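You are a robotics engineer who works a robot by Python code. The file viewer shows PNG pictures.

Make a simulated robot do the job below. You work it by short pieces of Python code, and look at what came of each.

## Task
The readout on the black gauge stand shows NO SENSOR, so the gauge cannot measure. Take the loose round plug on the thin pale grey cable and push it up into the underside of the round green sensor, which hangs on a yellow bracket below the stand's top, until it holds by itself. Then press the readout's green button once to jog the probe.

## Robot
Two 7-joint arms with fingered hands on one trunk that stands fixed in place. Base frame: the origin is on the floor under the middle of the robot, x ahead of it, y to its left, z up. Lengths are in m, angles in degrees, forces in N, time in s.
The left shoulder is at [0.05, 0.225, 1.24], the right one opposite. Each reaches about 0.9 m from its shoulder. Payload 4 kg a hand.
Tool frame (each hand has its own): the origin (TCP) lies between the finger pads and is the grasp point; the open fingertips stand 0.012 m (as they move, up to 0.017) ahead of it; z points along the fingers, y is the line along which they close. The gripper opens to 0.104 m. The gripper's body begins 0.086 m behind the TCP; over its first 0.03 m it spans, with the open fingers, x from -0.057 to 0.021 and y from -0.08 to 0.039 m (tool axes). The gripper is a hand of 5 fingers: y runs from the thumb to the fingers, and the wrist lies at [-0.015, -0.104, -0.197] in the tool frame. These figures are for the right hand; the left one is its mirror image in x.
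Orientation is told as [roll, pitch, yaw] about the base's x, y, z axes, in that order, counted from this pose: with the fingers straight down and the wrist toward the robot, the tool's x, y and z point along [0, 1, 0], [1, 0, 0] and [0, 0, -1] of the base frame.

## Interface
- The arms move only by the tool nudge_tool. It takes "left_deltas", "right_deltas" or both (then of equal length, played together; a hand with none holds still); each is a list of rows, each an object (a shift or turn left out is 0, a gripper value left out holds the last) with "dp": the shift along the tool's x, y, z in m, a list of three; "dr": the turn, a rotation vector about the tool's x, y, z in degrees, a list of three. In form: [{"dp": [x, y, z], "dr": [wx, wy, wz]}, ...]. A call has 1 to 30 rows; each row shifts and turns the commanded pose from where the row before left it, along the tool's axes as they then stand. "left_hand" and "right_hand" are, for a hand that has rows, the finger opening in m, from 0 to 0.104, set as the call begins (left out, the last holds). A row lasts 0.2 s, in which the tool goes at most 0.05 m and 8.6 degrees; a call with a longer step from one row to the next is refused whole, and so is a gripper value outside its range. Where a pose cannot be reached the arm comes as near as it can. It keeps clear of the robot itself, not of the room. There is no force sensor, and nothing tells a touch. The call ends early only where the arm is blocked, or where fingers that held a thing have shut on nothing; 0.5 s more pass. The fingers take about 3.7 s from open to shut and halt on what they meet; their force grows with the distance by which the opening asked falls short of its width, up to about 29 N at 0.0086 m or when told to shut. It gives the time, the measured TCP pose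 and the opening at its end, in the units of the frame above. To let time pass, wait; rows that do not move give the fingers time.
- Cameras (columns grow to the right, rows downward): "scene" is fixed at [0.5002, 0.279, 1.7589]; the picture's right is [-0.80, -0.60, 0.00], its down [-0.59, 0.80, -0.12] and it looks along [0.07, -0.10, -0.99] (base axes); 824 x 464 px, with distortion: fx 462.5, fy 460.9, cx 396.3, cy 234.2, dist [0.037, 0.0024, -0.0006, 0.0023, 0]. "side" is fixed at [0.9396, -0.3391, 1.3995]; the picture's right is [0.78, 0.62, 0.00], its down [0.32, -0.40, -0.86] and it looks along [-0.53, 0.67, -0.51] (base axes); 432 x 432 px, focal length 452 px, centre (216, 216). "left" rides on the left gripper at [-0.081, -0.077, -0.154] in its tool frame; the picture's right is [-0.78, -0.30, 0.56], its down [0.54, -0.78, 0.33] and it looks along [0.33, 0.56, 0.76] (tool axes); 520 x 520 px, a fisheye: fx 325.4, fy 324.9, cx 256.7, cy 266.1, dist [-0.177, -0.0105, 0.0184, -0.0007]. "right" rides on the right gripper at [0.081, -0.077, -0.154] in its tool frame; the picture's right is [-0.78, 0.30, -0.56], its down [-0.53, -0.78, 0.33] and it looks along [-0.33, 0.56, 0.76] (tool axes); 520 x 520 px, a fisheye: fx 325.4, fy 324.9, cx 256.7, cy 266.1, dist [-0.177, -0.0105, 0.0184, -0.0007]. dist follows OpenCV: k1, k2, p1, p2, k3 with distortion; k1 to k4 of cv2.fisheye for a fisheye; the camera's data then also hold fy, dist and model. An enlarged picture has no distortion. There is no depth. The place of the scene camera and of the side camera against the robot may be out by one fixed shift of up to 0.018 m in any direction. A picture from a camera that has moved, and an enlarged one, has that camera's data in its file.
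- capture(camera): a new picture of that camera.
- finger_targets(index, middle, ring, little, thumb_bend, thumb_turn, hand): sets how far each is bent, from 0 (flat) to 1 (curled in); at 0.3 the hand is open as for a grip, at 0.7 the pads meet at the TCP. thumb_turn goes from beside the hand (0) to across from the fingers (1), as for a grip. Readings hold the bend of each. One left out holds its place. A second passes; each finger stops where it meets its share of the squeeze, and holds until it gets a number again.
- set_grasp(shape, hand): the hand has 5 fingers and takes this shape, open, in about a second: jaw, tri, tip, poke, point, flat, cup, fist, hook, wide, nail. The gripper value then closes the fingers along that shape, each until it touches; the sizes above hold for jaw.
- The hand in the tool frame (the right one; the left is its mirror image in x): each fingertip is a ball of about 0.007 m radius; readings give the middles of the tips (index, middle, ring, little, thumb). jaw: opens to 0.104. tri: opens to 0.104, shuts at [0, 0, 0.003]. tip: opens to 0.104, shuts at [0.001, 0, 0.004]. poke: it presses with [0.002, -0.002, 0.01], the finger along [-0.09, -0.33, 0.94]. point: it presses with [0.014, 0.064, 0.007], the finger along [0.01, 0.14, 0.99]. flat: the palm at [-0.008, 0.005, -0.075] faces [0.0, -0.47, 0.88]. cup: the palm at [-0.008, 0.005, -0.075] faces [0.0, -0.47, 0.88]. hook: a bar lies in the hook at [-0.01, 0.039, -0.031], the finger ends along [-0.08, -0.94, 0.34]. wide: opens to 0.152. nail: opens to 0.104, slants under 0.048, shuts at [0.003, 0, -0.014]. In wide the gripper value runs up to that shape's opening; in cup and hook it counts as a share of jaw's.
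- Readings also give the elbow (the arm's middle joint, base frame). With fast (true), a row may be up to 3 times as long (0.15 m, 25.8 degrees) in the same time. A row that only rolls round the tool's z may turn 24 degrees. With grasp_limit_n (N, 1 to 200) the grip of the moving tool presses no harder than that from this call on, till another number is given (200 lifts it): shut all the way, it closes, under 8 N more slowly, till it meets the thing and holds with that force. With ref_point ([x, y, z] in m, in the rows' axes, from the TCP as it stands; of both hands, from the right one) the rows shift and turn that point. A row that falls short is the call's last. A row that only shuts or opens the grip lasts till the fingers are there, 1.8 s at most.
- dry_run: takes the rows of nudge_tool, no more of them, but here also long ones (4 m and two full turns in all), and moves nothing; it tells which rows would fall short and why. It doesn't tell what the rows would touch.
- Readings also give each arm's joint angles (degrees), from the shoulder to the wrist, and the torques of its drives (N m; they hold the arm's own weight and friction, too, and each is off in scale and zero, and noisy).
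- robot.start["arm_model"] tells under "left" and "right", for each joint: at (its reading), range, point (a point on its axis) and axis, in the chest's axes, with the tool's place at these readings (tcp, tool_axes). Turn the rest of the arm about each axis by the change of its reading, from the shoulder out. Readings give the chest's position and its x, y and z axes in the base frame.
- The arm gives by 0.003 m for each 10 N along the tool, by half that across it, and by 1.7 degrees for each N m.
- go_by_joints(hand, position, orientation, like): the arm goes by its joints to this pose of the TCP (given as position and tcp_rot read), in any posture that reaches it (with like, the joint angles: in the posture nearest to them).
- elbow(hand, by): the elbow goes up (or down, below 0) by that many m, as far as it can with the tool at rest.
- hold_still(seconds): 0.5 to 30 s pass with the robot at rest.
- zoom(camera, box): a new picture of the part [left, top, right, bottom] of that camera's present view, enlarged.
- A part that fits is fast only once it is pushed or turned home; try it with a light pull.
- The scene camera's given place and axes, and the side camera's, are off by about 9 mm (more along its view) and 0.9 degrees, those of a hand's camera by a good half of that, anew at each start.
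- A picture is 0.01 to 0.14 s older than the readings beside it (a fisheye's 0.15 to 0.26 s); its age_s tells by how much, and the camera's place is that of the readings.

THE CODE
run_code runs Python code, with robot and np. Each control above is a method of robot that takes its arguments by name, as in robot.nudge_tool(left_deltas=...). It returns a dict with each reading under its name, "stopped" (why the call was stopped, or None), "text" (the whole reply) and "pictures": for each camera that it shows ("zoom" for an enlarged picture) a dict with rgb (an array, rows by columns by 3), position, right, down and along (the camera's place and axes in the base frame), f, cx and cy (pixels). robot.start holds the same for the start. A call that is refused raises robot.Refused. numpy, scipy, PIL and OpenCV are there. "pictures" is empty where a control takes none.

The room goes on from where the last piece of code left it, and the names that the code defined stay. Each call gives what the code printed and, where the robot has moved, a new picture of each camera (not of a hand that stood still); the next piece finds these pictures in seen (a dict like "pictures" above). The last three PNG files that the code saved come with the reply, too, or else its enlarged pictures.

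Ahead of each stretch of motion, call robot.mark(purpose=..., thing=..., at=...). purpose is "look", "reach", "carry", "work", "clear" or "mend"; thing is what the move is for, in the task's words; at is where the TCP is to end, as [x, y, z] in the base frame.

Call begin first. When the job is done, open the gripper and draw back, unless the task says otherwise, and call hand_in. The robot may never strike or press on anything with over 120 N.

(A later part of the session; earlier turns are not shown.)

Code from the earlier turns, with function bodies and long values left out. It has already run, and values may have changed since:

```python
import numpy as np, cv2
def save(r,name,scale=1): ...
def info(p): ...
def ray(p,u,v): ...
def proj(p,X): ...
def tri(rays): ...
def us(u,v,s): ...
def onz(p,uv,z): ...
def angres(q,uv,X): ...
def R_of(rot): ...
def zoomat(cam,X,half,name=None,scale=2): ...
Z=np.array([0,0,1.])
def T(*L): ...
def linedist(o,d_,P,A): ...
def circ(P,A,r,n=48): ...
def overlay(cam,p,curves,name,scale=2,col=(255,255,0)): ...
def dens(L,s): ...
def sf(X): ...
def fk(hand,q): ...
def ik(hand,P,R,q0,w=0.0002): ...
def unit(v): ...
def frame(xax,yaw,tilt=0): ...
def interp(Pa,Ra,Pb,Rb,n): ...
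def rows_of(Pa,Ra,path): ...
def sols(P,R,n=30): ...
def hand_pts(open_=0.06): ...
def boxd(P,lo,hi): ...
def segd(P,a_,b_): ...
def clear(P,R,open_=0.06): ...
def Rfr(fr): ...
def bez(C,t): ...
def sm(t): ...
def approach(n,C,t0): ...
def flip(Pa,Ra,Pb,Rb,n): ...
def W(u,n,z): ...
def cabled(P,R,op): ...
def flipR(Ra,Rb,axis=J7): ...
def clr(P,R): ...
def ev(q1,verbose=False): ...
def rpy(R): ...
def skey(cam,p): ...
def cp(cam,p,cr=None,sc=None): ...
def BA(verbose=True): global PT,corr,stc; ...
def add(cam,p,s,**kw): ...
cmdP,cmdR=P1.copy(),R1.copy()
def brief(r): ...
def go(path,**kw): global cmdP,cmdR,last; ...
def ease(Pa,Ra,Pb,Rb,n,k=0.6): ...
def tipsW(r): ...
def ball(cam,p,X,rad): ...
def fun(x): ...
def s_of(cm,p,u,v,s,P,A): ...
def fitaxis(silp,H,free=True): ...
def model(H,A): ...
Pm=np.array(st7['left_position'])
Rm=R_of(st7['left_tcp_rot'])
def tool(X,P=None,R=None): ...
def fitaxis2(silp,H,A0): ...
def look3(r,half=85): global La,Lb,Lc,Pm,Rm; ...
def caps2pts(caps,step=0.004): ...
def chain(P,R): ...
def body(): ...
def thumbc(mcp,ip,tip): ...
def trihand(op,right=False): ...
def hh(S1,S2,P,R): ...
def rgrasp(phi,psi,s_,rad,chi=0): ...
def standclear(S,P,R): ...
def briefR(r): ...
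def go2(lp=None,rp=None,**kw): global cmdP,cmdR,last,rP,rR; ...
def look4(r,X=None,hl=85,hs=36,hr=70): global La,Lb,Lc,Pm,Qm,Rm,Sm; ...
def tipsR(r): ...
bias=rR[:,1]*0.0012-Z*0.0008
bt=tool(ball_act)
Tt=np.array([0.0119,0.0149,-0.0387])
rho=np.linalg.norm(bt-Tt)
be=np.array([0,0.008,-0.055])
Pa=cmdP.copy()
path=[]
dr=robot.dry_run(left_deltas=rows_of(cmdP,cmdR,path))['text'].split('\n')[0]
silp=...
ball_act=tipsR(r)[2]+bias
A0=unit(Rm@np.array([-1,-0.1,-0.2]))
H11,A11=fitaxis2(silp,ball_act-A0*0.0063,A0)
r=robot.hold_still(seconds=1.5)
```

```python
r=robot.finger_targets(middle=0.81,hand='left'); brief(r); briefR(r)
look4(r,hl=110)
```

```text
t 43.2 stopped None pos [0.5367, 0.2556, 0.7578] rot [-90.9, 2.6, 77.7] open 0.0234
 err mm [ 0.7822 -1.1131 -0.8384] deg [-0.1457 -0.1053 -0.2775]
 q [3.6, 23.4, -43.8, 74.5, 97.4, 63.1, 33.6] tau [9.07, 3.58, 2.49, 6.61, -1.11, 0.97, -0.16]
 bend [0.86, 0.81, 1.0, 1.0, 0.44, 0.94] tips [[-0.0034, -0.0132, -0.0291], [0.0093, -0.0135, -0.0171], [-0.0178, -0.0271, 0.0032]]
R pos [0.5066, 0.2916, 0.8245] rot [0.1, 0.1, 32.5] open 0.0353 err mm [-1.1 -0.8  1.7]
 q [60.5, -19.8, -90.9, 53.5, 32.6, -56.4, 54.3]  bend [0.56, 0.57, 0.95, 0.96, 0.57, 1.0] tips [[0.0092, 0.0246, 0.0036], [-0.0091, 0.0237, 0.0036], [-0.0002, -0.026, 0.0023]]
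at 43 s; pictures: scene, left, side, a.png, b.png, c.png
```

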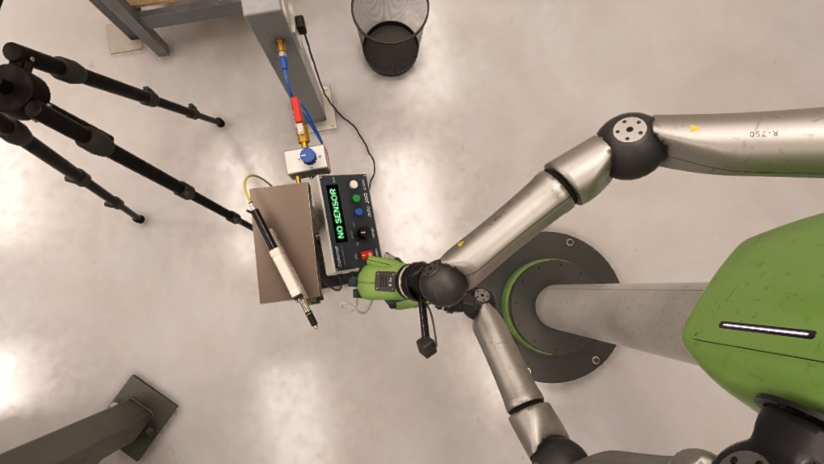

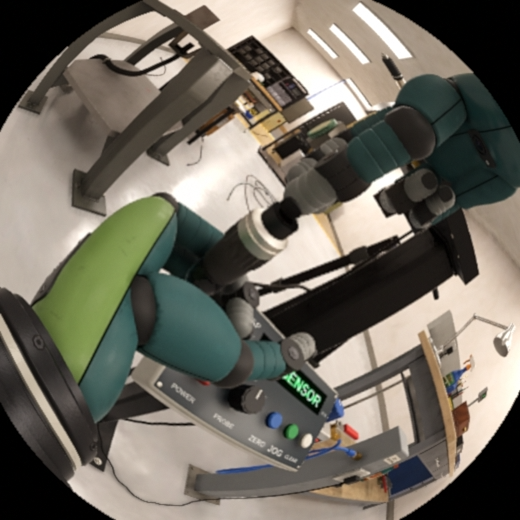

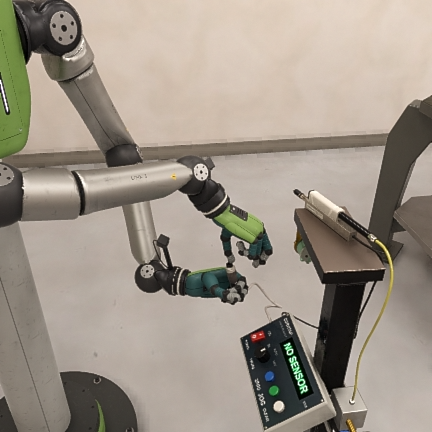

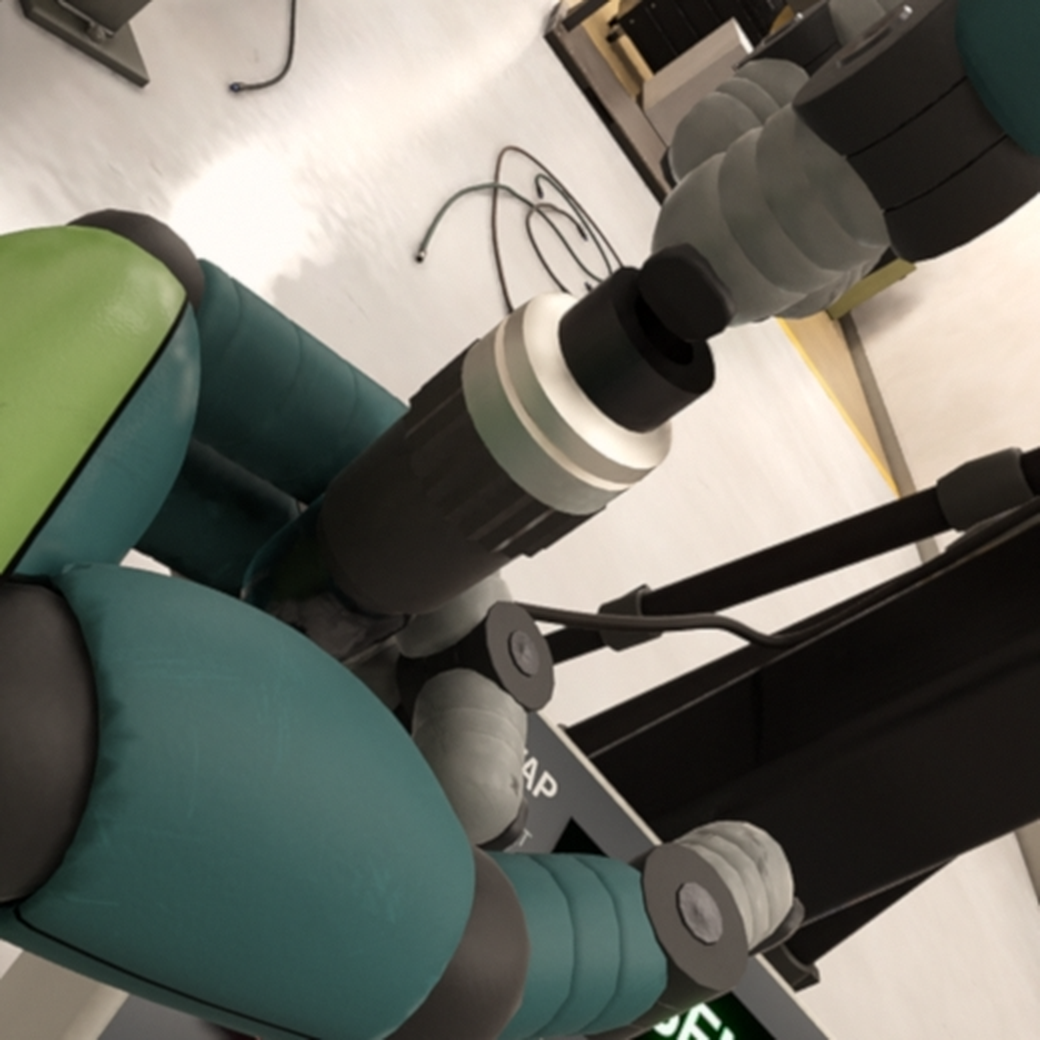

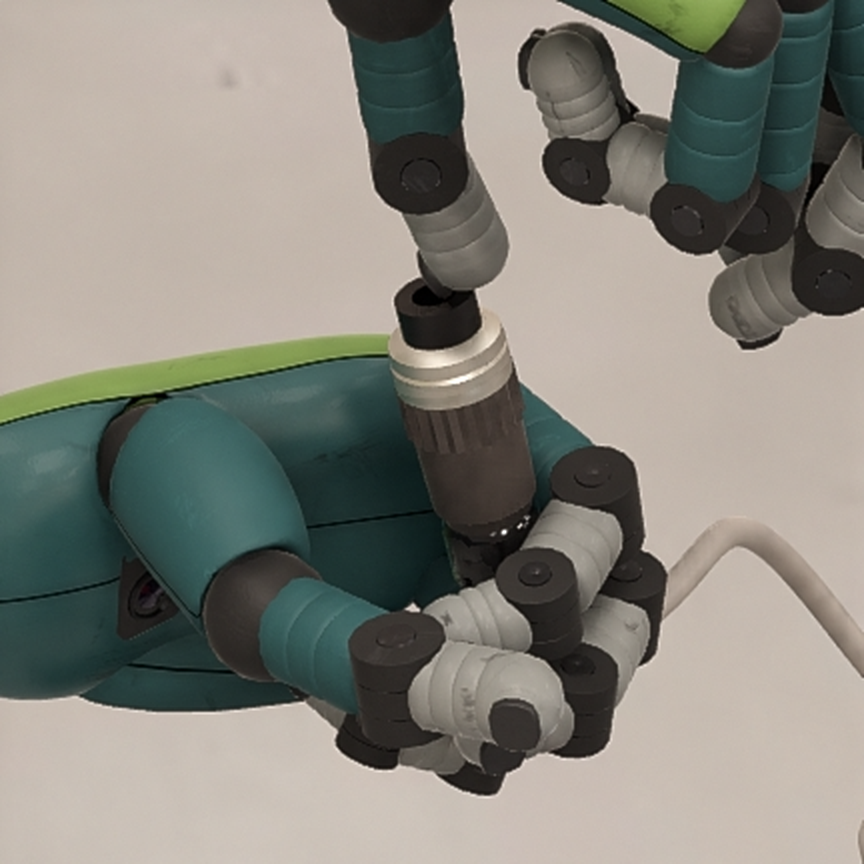

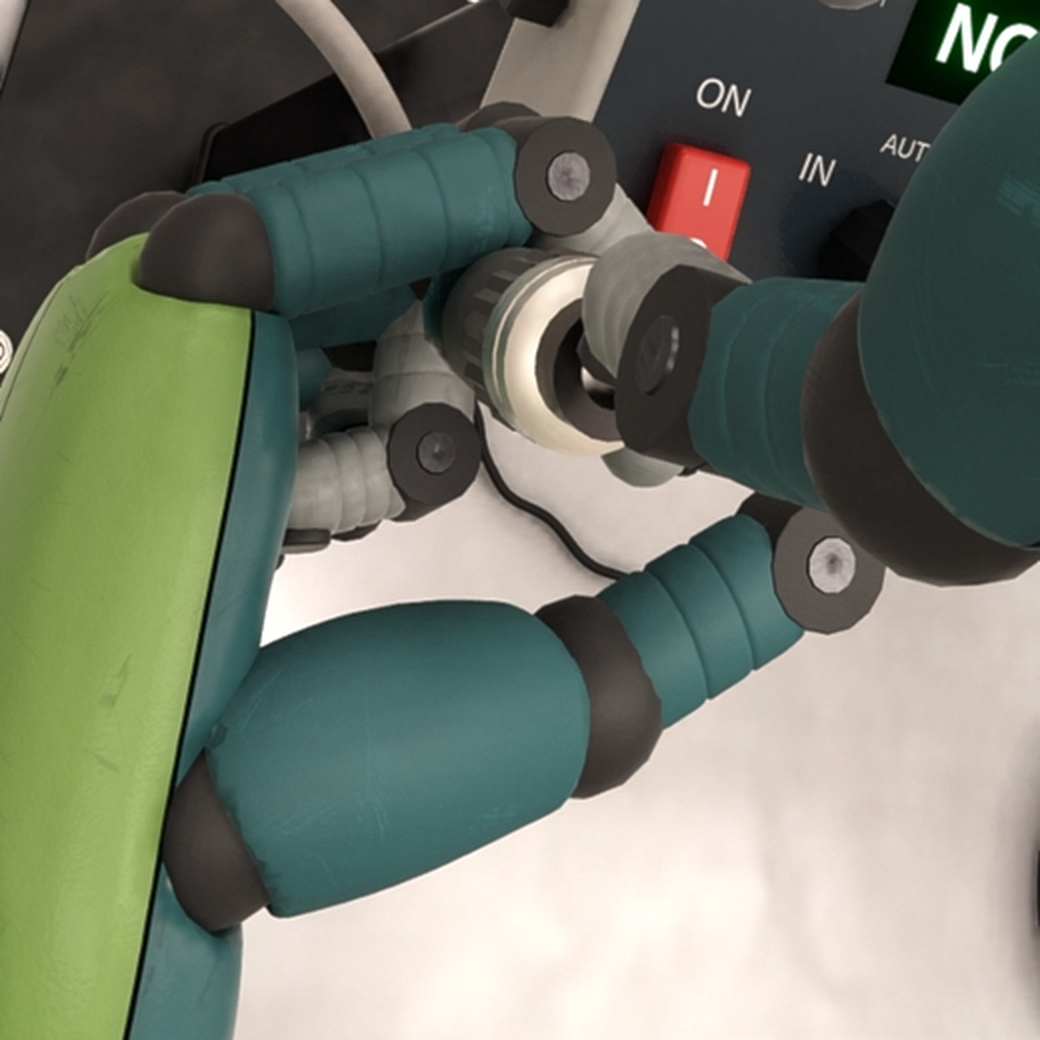

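```python
r=robot.finger_targets(index=1.0,hand='left'); brief(r)
r=robot.hold_still(seconds=1.0); brief(r); briefR(r)
look4(r,hl=110)
```

```text
t 44.5 stopped None pos [0.5386, 0.2578, 0.7588] rot [-90.6, 2.7, 77.8] open 0.0371
 err mm [2.6822 1.0869 0.1616] deg [-0.1805  0.2086 -0.1909]
 q [3.7, 23.5, -43.7, 74.8, 97.8, 62.7, 33.3] tau [7.57, 3.9, 1.32, 6.61, -1.07, 0.85, -0.2]
 bend [0.94, 0.82, 1.0, 1.0, 0.44, 0.94] tips [[-0.0049, -0.018, -0.0461], [0.0086, -0.0155, -0.0179], [-0.0178, -0.0271, 0.0032]]
t 45.5 stopped None pos [0.5389, 0.2579, 0.7585] rot [-90.6, 2.8, 77.8] open 0.0369
 err mm [ 2.9822  1.1869 -0.1384] deg [-0.2783  0.2296 -0.1911]
 q [3.7, 23.6, -43.7, 74.8, 97.9, 62.6, 33.3] tau [7.61, 3.49, 1.12, 6.54, -1.28, 1.04, -0.16]
 bend [0.94, 0.82, 1.0, 1.0, 0.44, 0.94] tips [[-0.0049, -0.018, -0.0461], [0.0086, -0.0155, -0.0179], [-0.0178, -0.0271, 0.0032]]
R pos [0.5061, 0.292, 0.8228] rot [0.2, 0.4, 32.4] open 0.0358 err mm [-1.6 -0.4  0. ]
 q [60.4, -19.8, -90.9, 53.7, 32.6, -56.5, 54.4]  bend [0.56, 0.57, 0.95, 0.96, 0.56, 1.0] tips [[0.0092, 0.0246, 0.0036], [-0.0091, 0.0237, 0.0036], [0.0, -0.0261, 0.0028]]
at 45 s; pictures: scene, left, side, a.png, b.png, c.png
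```

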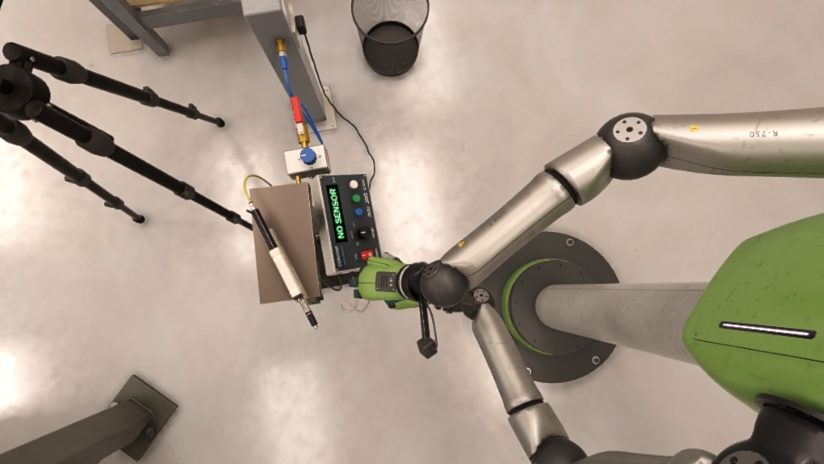

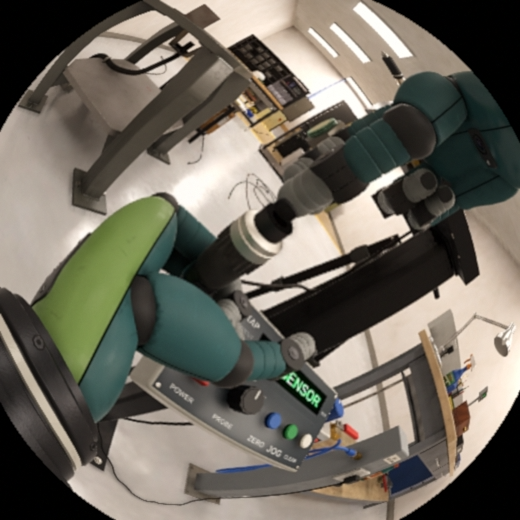

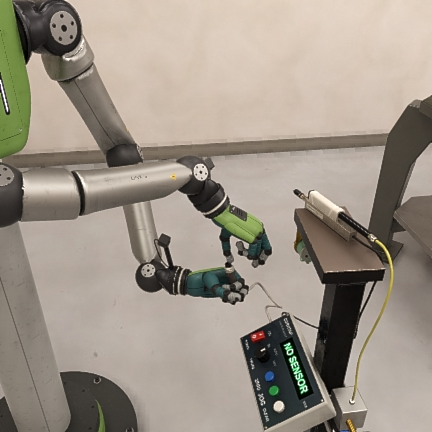

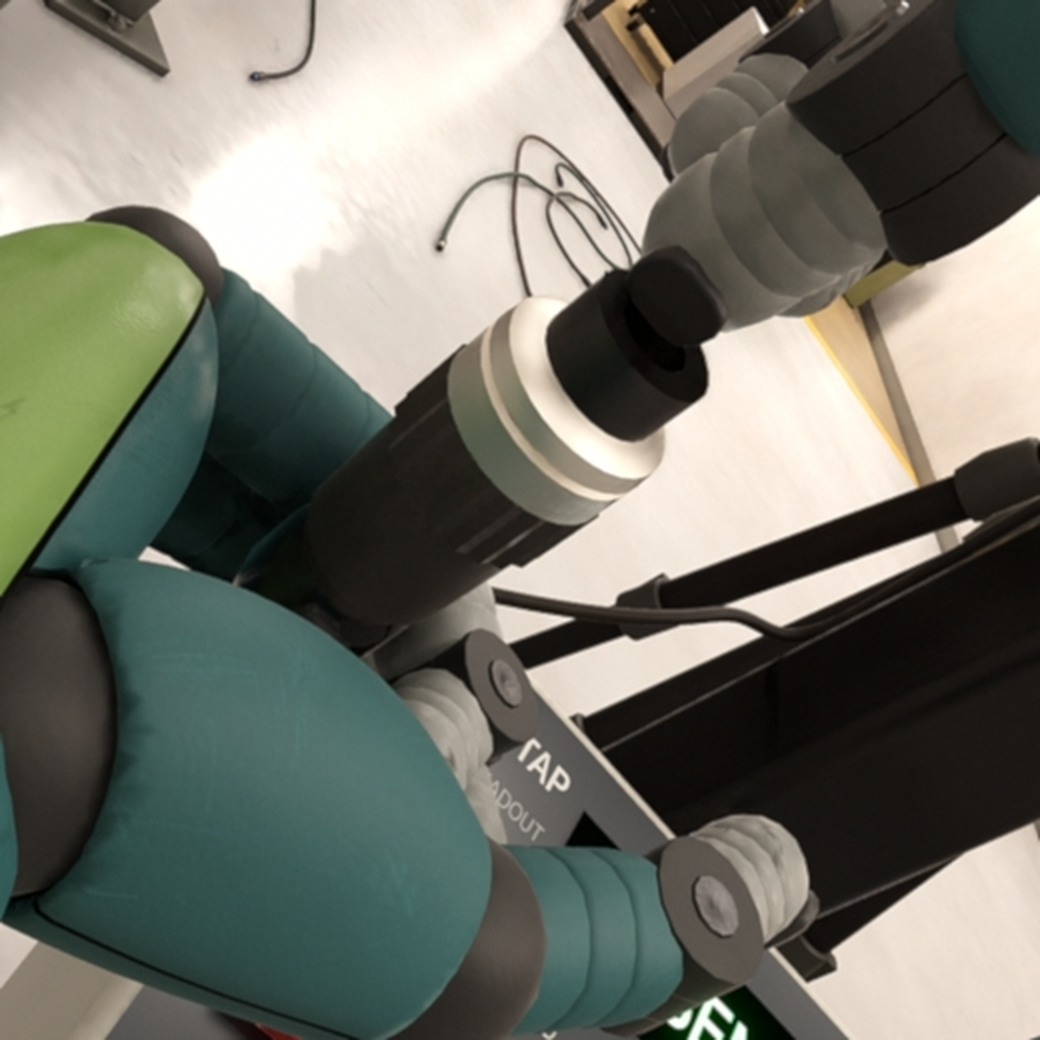

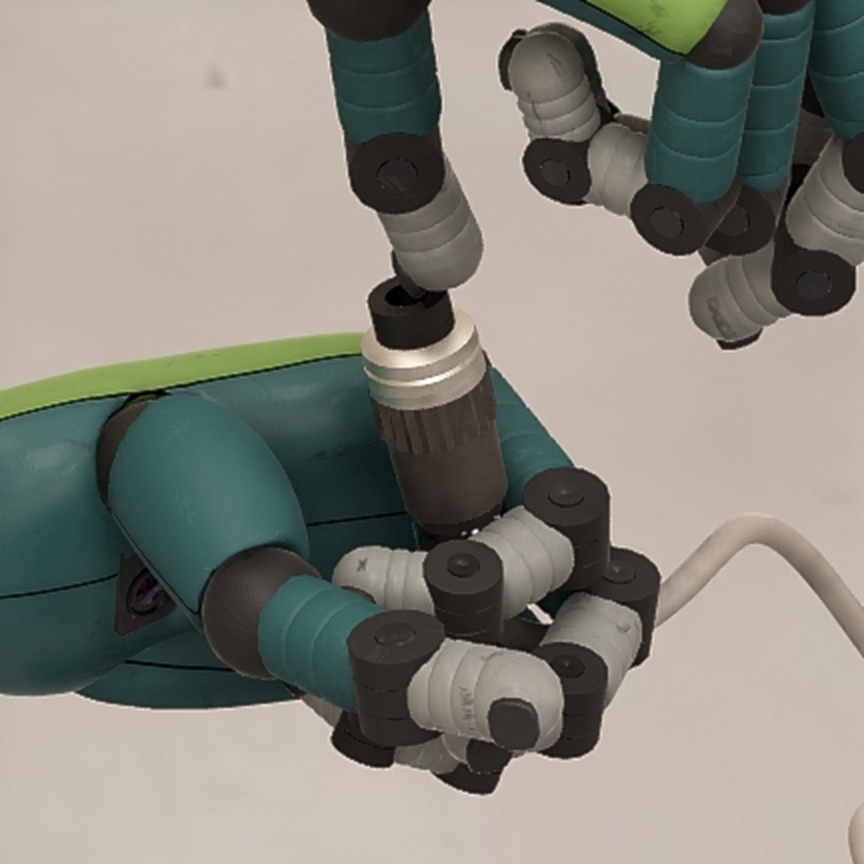

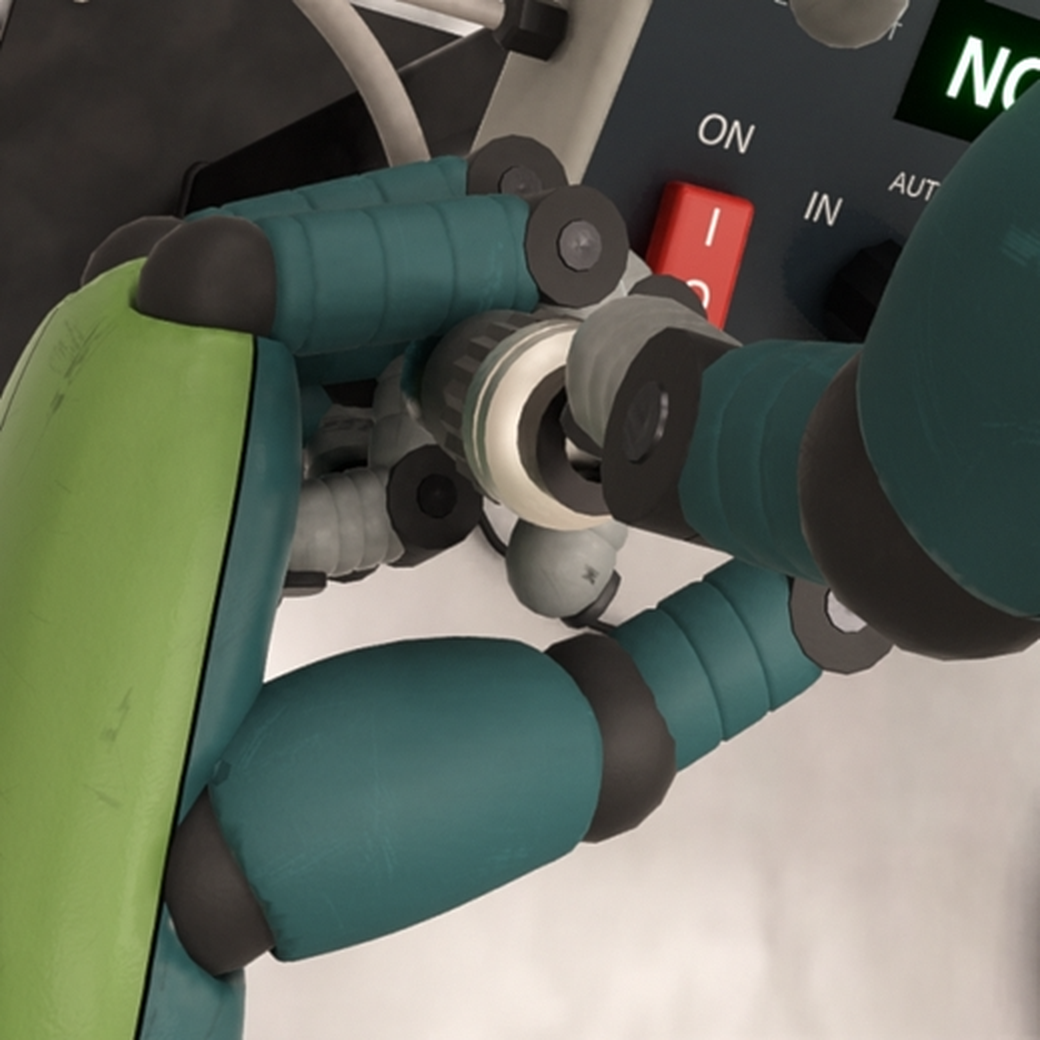

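```python
st12=r
silp=[('side',Lb,369,303,2,'n'),('side',Lb,375,335,2,'n'),('side',Lb,449,295,2,'n'),('side',Lb,454,322,2,'n'),('side',Lb,360,350,2,'c'),('side',Lb,367,388,2,'c'),('side',Lb,478,337,2,'c'),('side',Lb,486,372,2,'c'),
('side',Lb,386,458,2,'b'),('side',Lb,398,503,2,'b'),('side',Lb,497,440,2,'b'),('side',Lb,506,485,2,'b'),('side',Lb,414,540,2,'o'),
('left',La,554,317,2,'n'),('left',La,606,274,2,'n'),('left',La,655,434,2,'n'),('left',La,702,395,2,'n'),('left',La,460,347,2,'c'),('left',La,515,302,2,'c'),('left',La,598,517,2,'c'),('left',La,652,472,2,'c'),('left',La,320,490,2,'b'),('left',La,385,427,2,'b'),('left',La,440,607,2,'b'),('left',La,490,575,2,'b')]
H12,A12=fitaxis2(silp,Pm+Rm@np.array([-0.053,0,-0.062]),A11)
H12,A12=fitaxis2(silp,H12,A12)
ds=np.mean([-s_of('left',La,*uv,2,H12,A12)-s_ for uv,s_ in (((460,347),0.0175),((598,517),0.0175),((554,317),0.007),((655,434),0.007))]); H12=H12-A12*ds
print(H12,A12,'tool',tool(H12),Rm.T@A12,'tail',tool(H12-A12*0.065),'s46',tool(H12-A12*0.046)); print(r['left_fingertips'])
print('index pip pin',tool(T(('right',Lc,578,245,2),('side',Lb,567,494,2))[0]),'dip',tool(T(('left',La,507,683,2),('side',Lb,464,563,2))[0]))
for cam,p,nm in (('left',La,'a.png'),('right',Lc,'c.png')):
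    overlay(cam,p,model(H12,A12),nm)
```

```text
[-0.39 -0.13  0.05 -0.14 -0.34 -0.    0.02  0.04  0.56  0.32  0.29  0.09 -0.06 -0.1  -0.13  0.27 -0.12  0.13 -0.06  0.25 -0.35 -0.63 -0.03 -0.5  -0.21 -0.63
 -1.31]
[-0.28 -0.05 -0.05 -0.22 -0.26  0.05 -0.05 -0.01  0.57  0.29  0.29  0.13 -0.11 -0.08 -0.1   0.26 -0.13  0.14 -0.05  0.25 -0.35 -0.65 -0.04 -0.48 -0.2  -0.1
 -0.08]
[0.4792 0.2747 0.8119] [-0.231  -0.0337  0.9724] tool [-0.0542  0.0012 -0.0614] [-0.9695 -0.1291 -0.2085] tail [ 0.0088  0.0096 -0.0478] s46 [-0.0096  0.0071 -0.0518]
[[-0.0049, -0.018, -0.0461], [0.0086, -0.0155, -0.0179], [0.0245, -0.0037, -0.0672], [0.0359, -0.0059, -0.0716], [-0.0178, -0.0271, 0.0032]]
index pip pin [-0.0166  0.0178 -0.0347] dip [-0.0131 -0.0058 -0.0343]
at 45 s; pictures: a.png, c.png
```

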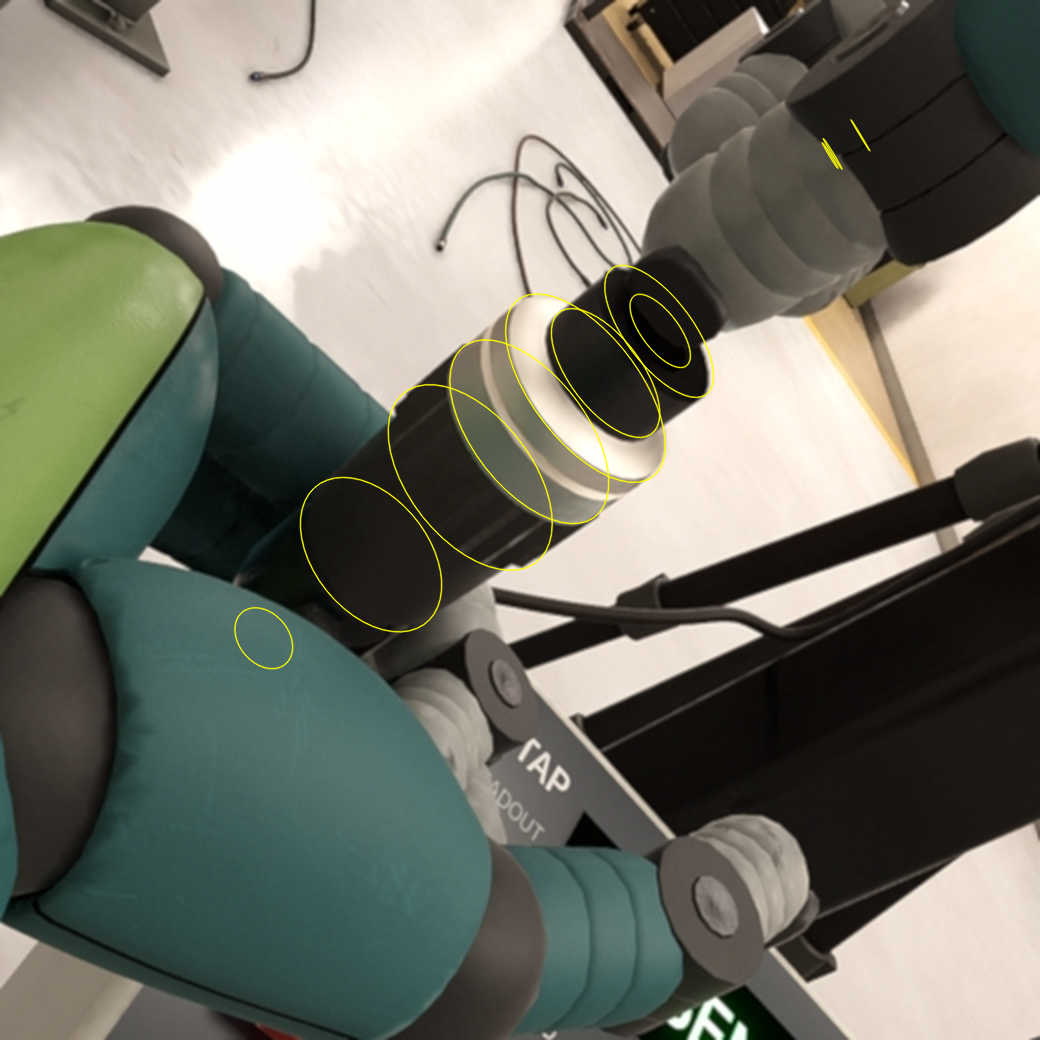

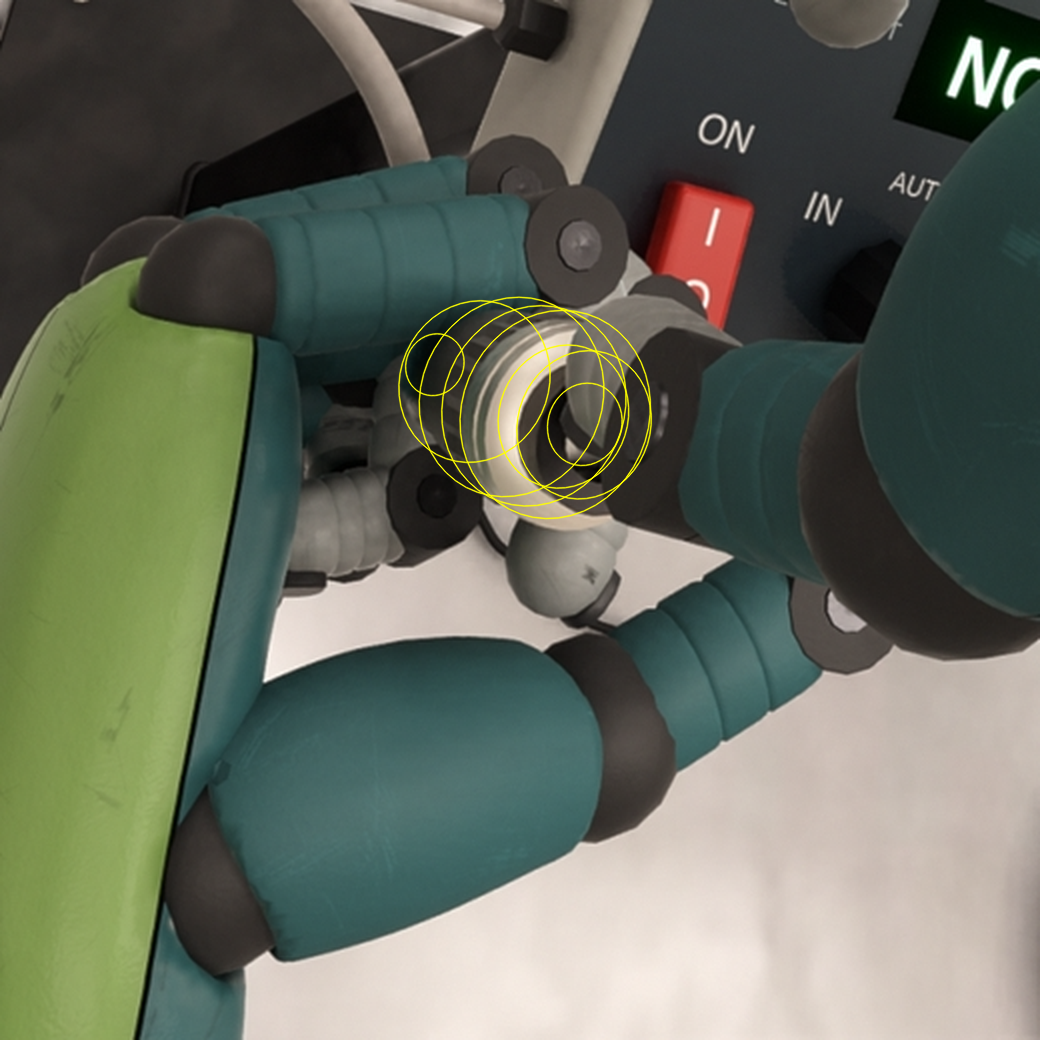

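```python
Pn=cmdP-Z*0.0015
r=go2([(cmdP-Z*0.0008,cmdR)]+[(Pn,cmdR)]*4,None)
look4(r,hl=110)
```

```text
t 46.8 stopped None pos [0.5367, 0.2569, 0.7572] rot [-90.8, 2.4, 77.9] open 0.0403
 err mm [0.7822 0.1869 0.0616] deg [ 0.0709 -0.0496 -0.082 ]
 q [3.7, 23.1, -43.8, 74.0, 97.3, 63.2, 33.6] tau [8.59, 3.83, 2.59, 5.36, -0.59, 0.59, -0.16]
 bend [0.96, 0.81, 1.0, 1.0, 0.44, 0.94] tips [[-0.005, -0.0189, -0.0498], [0.0093, -0.0121, -0.0189], [-0.0178, -0.0271, 0.0032]]
R pos [0.5075, 0.2915, 0.8225] rot [0.0, 0.0, 32.5] open 0.0353 err mm [-0.2 -0.9 -0.3]
 q [60.4, -19.8, -91.0, 53.4, 32.3, -56.2, 54.4]  bend [0.56, 0.57, 0.95, 0.96, 0.57, 1.0] tips [[0.0092, 0.0246, 0.0036], [-0.0091, 0.0237, 0.0036], [0.0, -0.0261, 0.0028]]
at 47 s; pictures: scene, left, side, a.png, b.png, c.png
```

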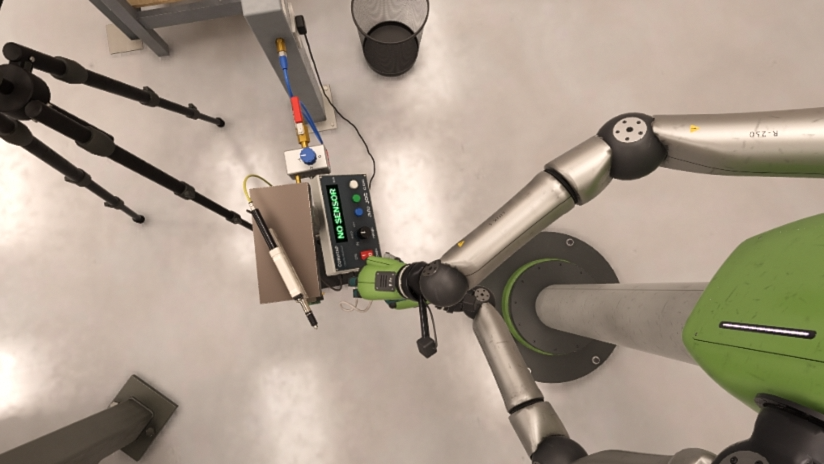

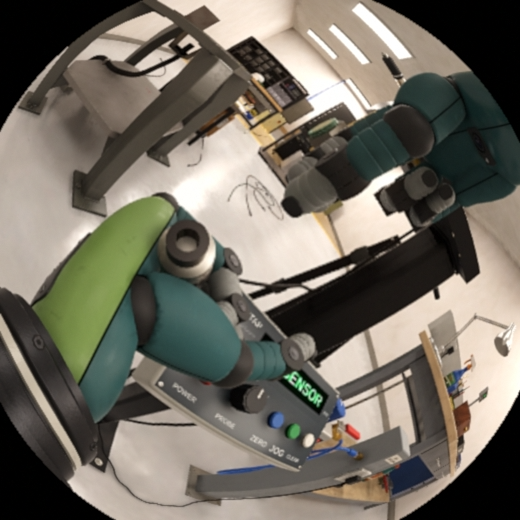

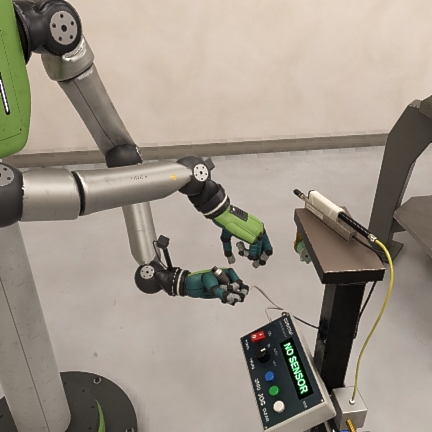

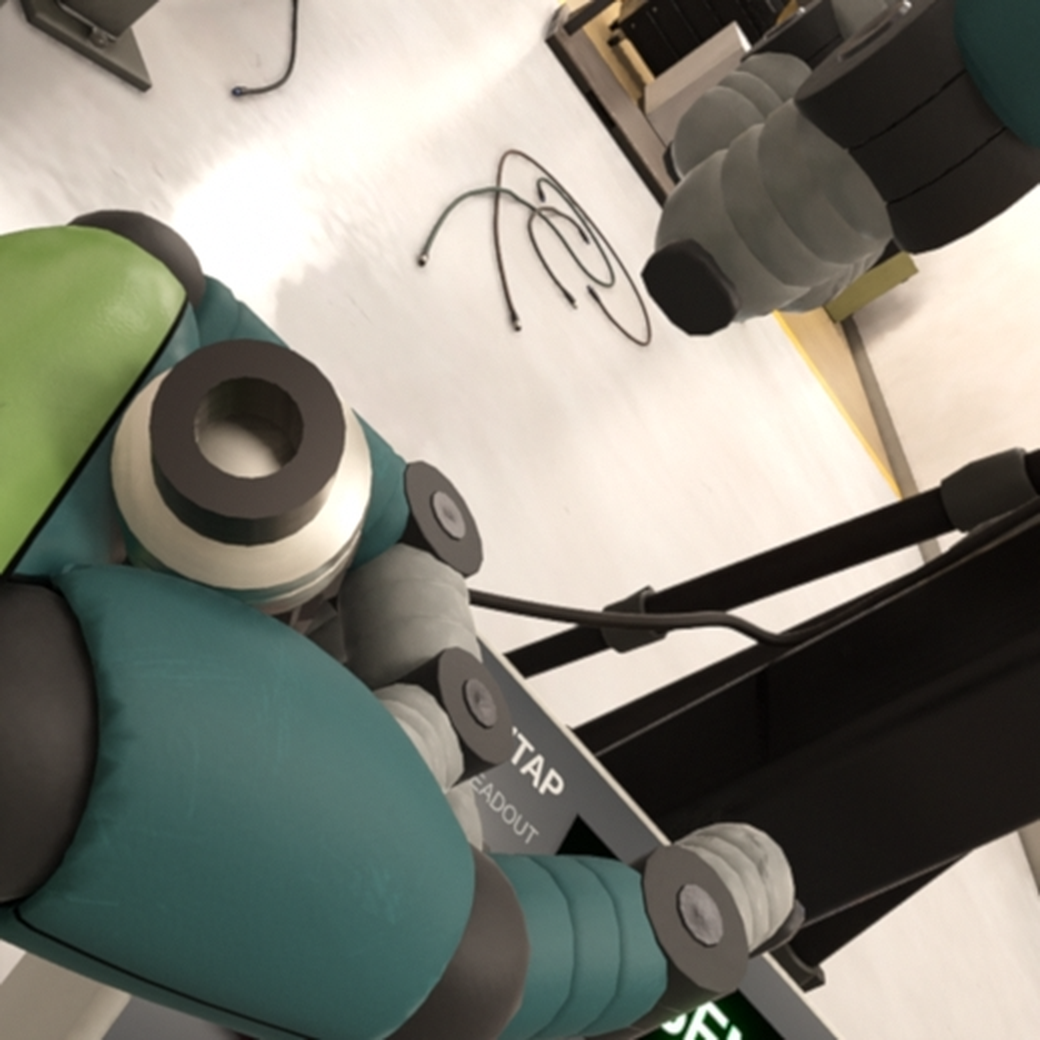

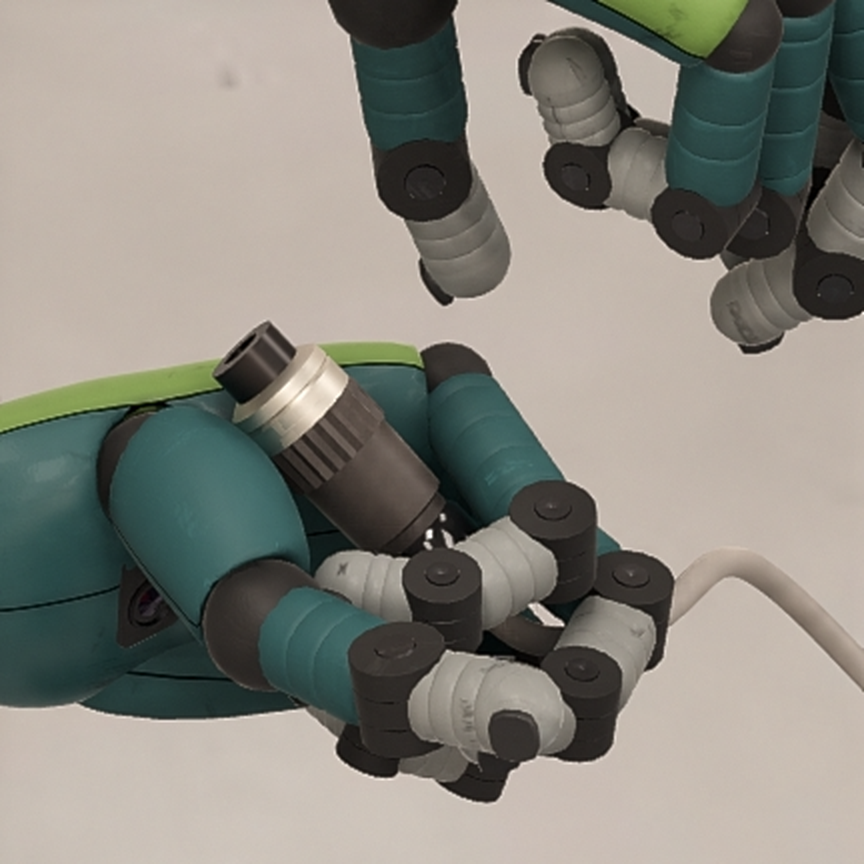

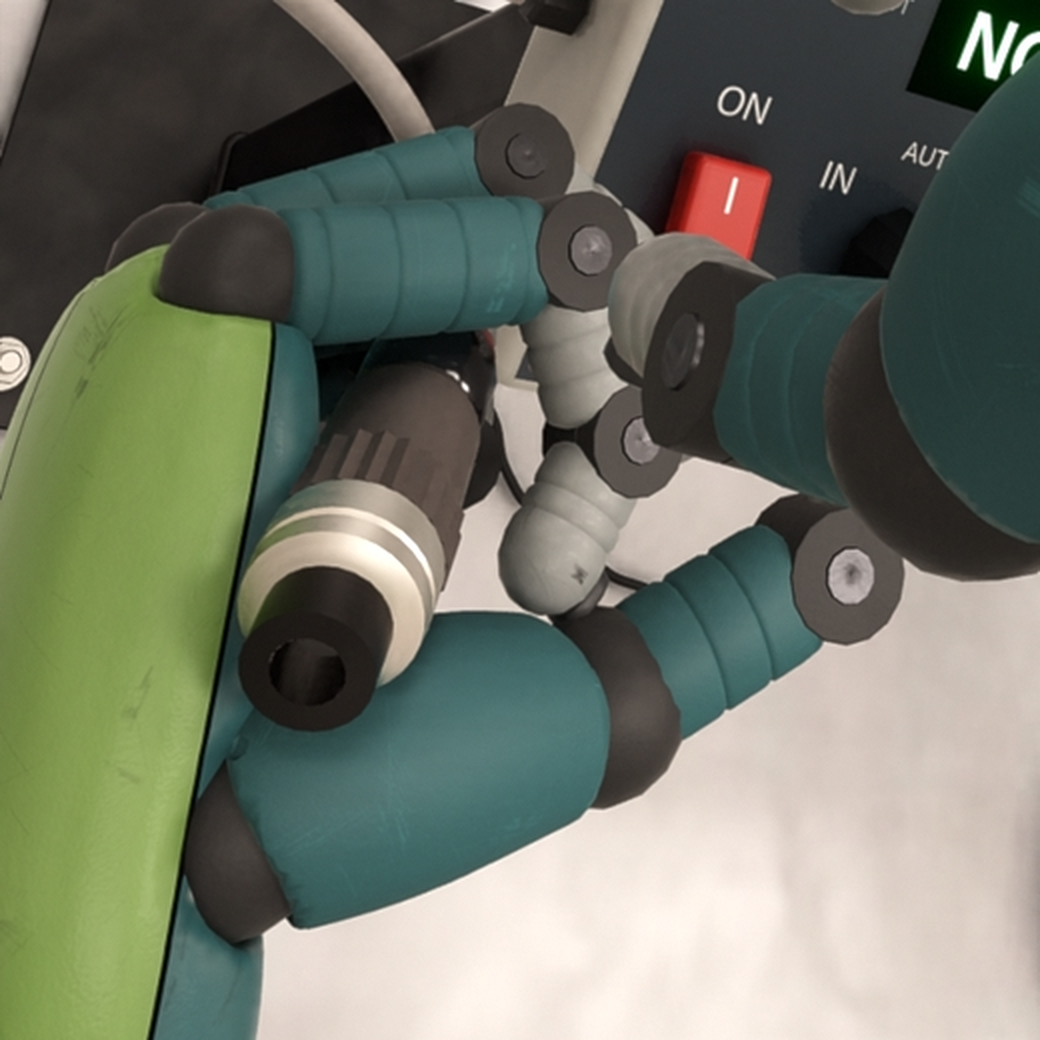

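```python
st13=r
Hh,e_=T(('left',La,249,428,2),('side',Lb,243,348,2),('right',Lc,308,672,2)); print('hole',Hh,e_,tool(Hh))
silp=[('side',Lb,272,323,2,'n'),('side',Lb,293,345,2,'n'),('side',Lb,215,378,2,'n'),('side',Lb,238,401,2,'n'),('side',Lb,320,347,2,'c'),('side',Lb,345,371,2,'c'),('side',Lb,237,426,2,'c'),('side',Lb,262,451,2,'c'),
('side',Lb,388,424,2,'b'),('side',Lb,432,472,2,'b'),('side',Lb,313,503,2,'b'),('side',Lb,350,543,2,'b'),('side',Lb,450,500,2,'o'),
('right',Lc,248,635,2,'n'),('right',Lc,268,597,2,'n'),('right',Lc,373,690,2,'n'),('right',Lc,390,640,2,'n'),('right',Lc,246,575,2,'c'),('right',Lc,270,525,2,'c'),('right',Lc,428,635,2,'c'),('right',Lc,443,585,2,'c'),('right',Lc,466,490,2,'b'),('right',Lc,478,440,2,'b')]
H13,A13=fitaxis2(silp,Hh,unit(Rm@np.array([-0.67,-0.4,-0.6]))); print(H13,A13,'tool',tool(H13),Rm.T@A13,'tail',tool(H13-A13*0.065),'lean yaw',np.degrees(np.arctan2(A13[1],A13[0])))
for nm,L in (('thumb mcp',[('side',Lb,266,625,2),('right',Lc,590,707,2)]),('thumb ip pin',[('side',Lb,395,645,2),('right',Lc,851,575,2),('left',La,700,911,2)]),('thumb cmc',[('side',Lb,160,478,2),('right',Lc,275,850,2)]),('index mcp',[('side',Lb,452,385,2),('right',Lc,238,280,2)])):
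    X,e_=T(*L); print(nm,tool(X),e_)
for cam,p,nm in (('left',La,'a.png'),('side',Lb,'b.png'),('right',Lc,'c.png')):
    overlay(cam,p,model(H13,A13)+[ball(cam,p,Pm+Rm@s_[:3],s_[3]) for s_ in caps2pts(body()[:1]+thumbc([-0.007,-0.038,-0.053],[-0.013,-0.034,-0.02],[-0.0178,-0.027,0.003])[:2])[::2]],nm)
```

```text
hole [0.446  0.2667 0.7868] [0.0017 0.0003 0.0016] [-0.0305 -0.0107 -0.0903]
[-0.23 -0.17  0.07 -0.12 -0.26  0.09 -0.31 -0.52  0.23  0.12  0.18  0.25 -0.06 -0.02 -0.22 -0.12 -0.19 -0.45 -0.36  0.17  0.05  0.12 -0.44 -1.41  0.67]
[0.447  0.2657 0.7875] [-0.7201 -0.1777  0.6707] tool [-0.0311 -0.0115 -0.0891] [-0.6658 -0.3525 -0.6576] tail [ 0.0122  0.0114 -0.0464] lean yaw -166.1366307150054
thumb mcp [-0.005  -0.037  -0.0505] [0.0001 0.0001]
thumb ip pin [-0.0206 -0.035  -0.0183] [0.0006 0.0014 0.0016]
thumb cmc [-0.0094 -0.0299 -0.0914] [0.0011 0.0011]
index mcp [-0.0111  0.0293 -0.0778] [0.0004 0.0004]
at 47 s; pictures: a.png, b.png, c.png
```

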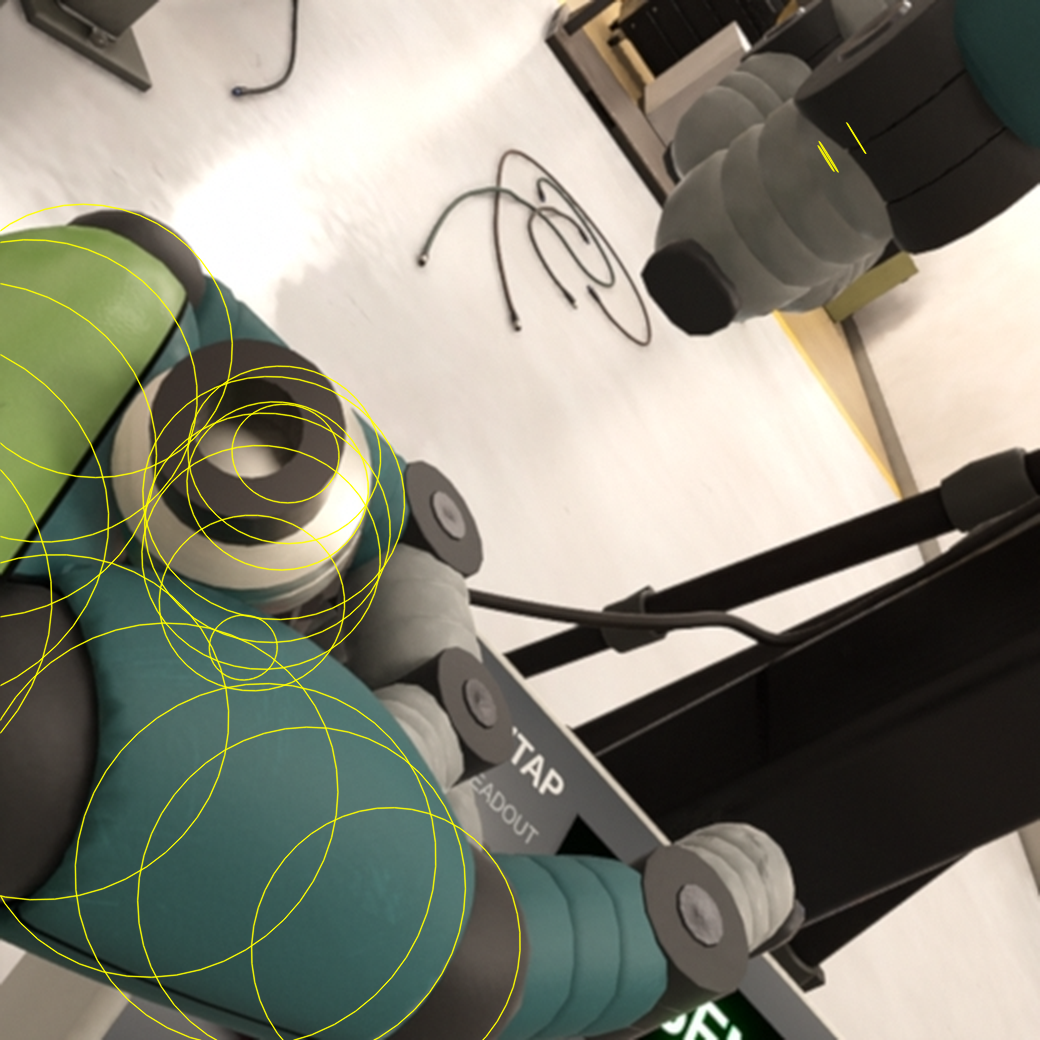

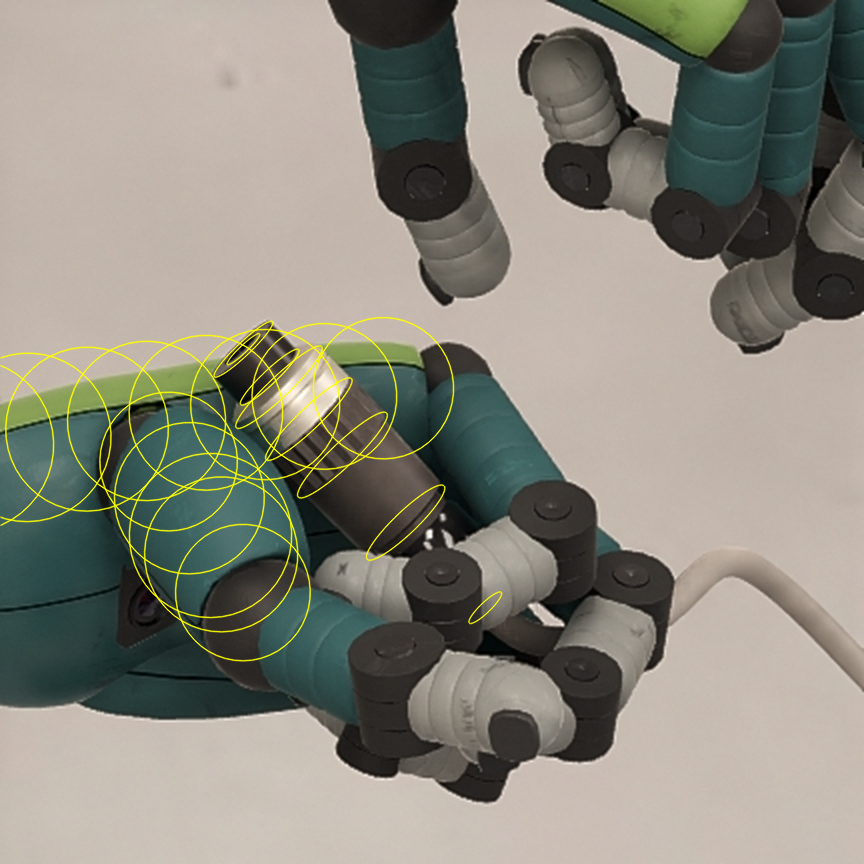

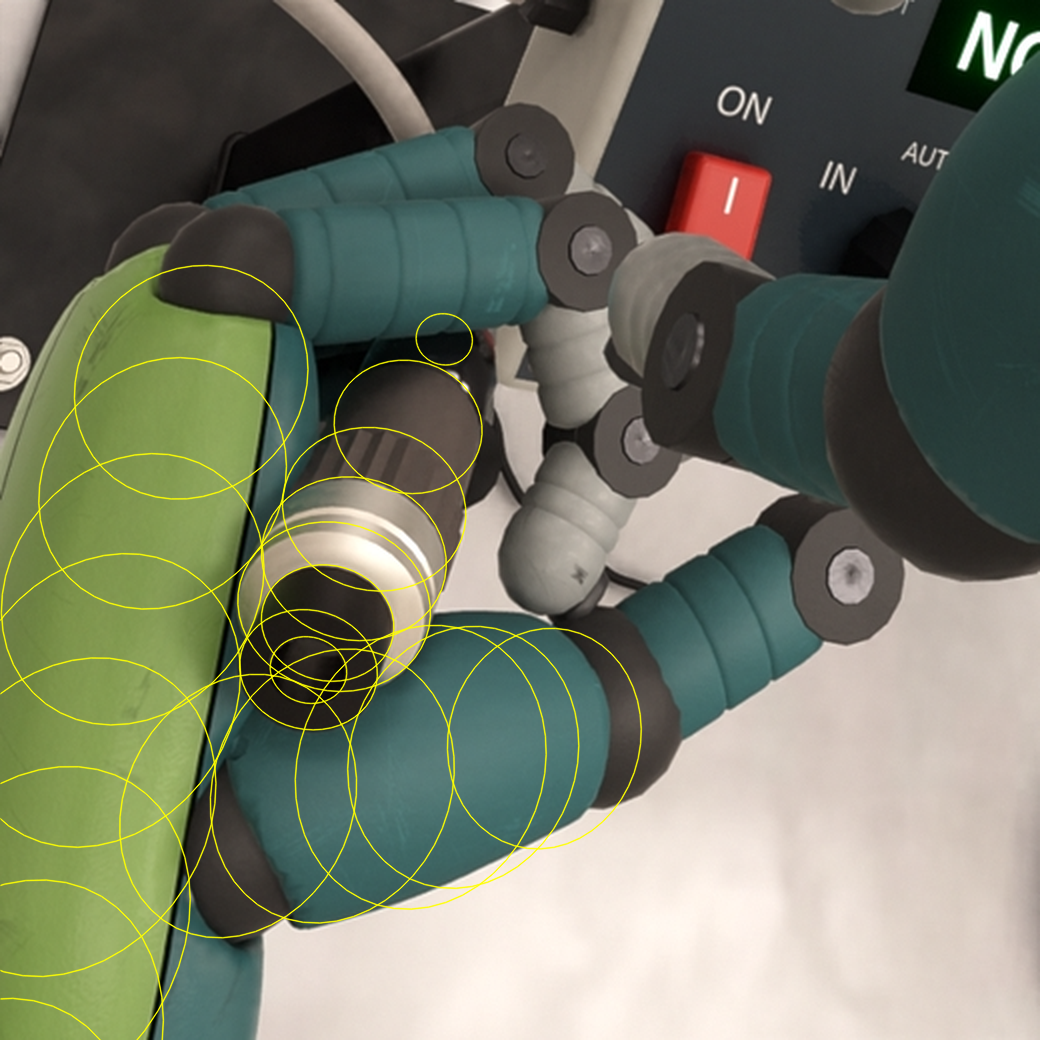

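```python
r=robot.capture(camera='left')
print(r['text'][:2500])
```

```text
taken
at 47 s; pictures: none, as the robot has not moved
```

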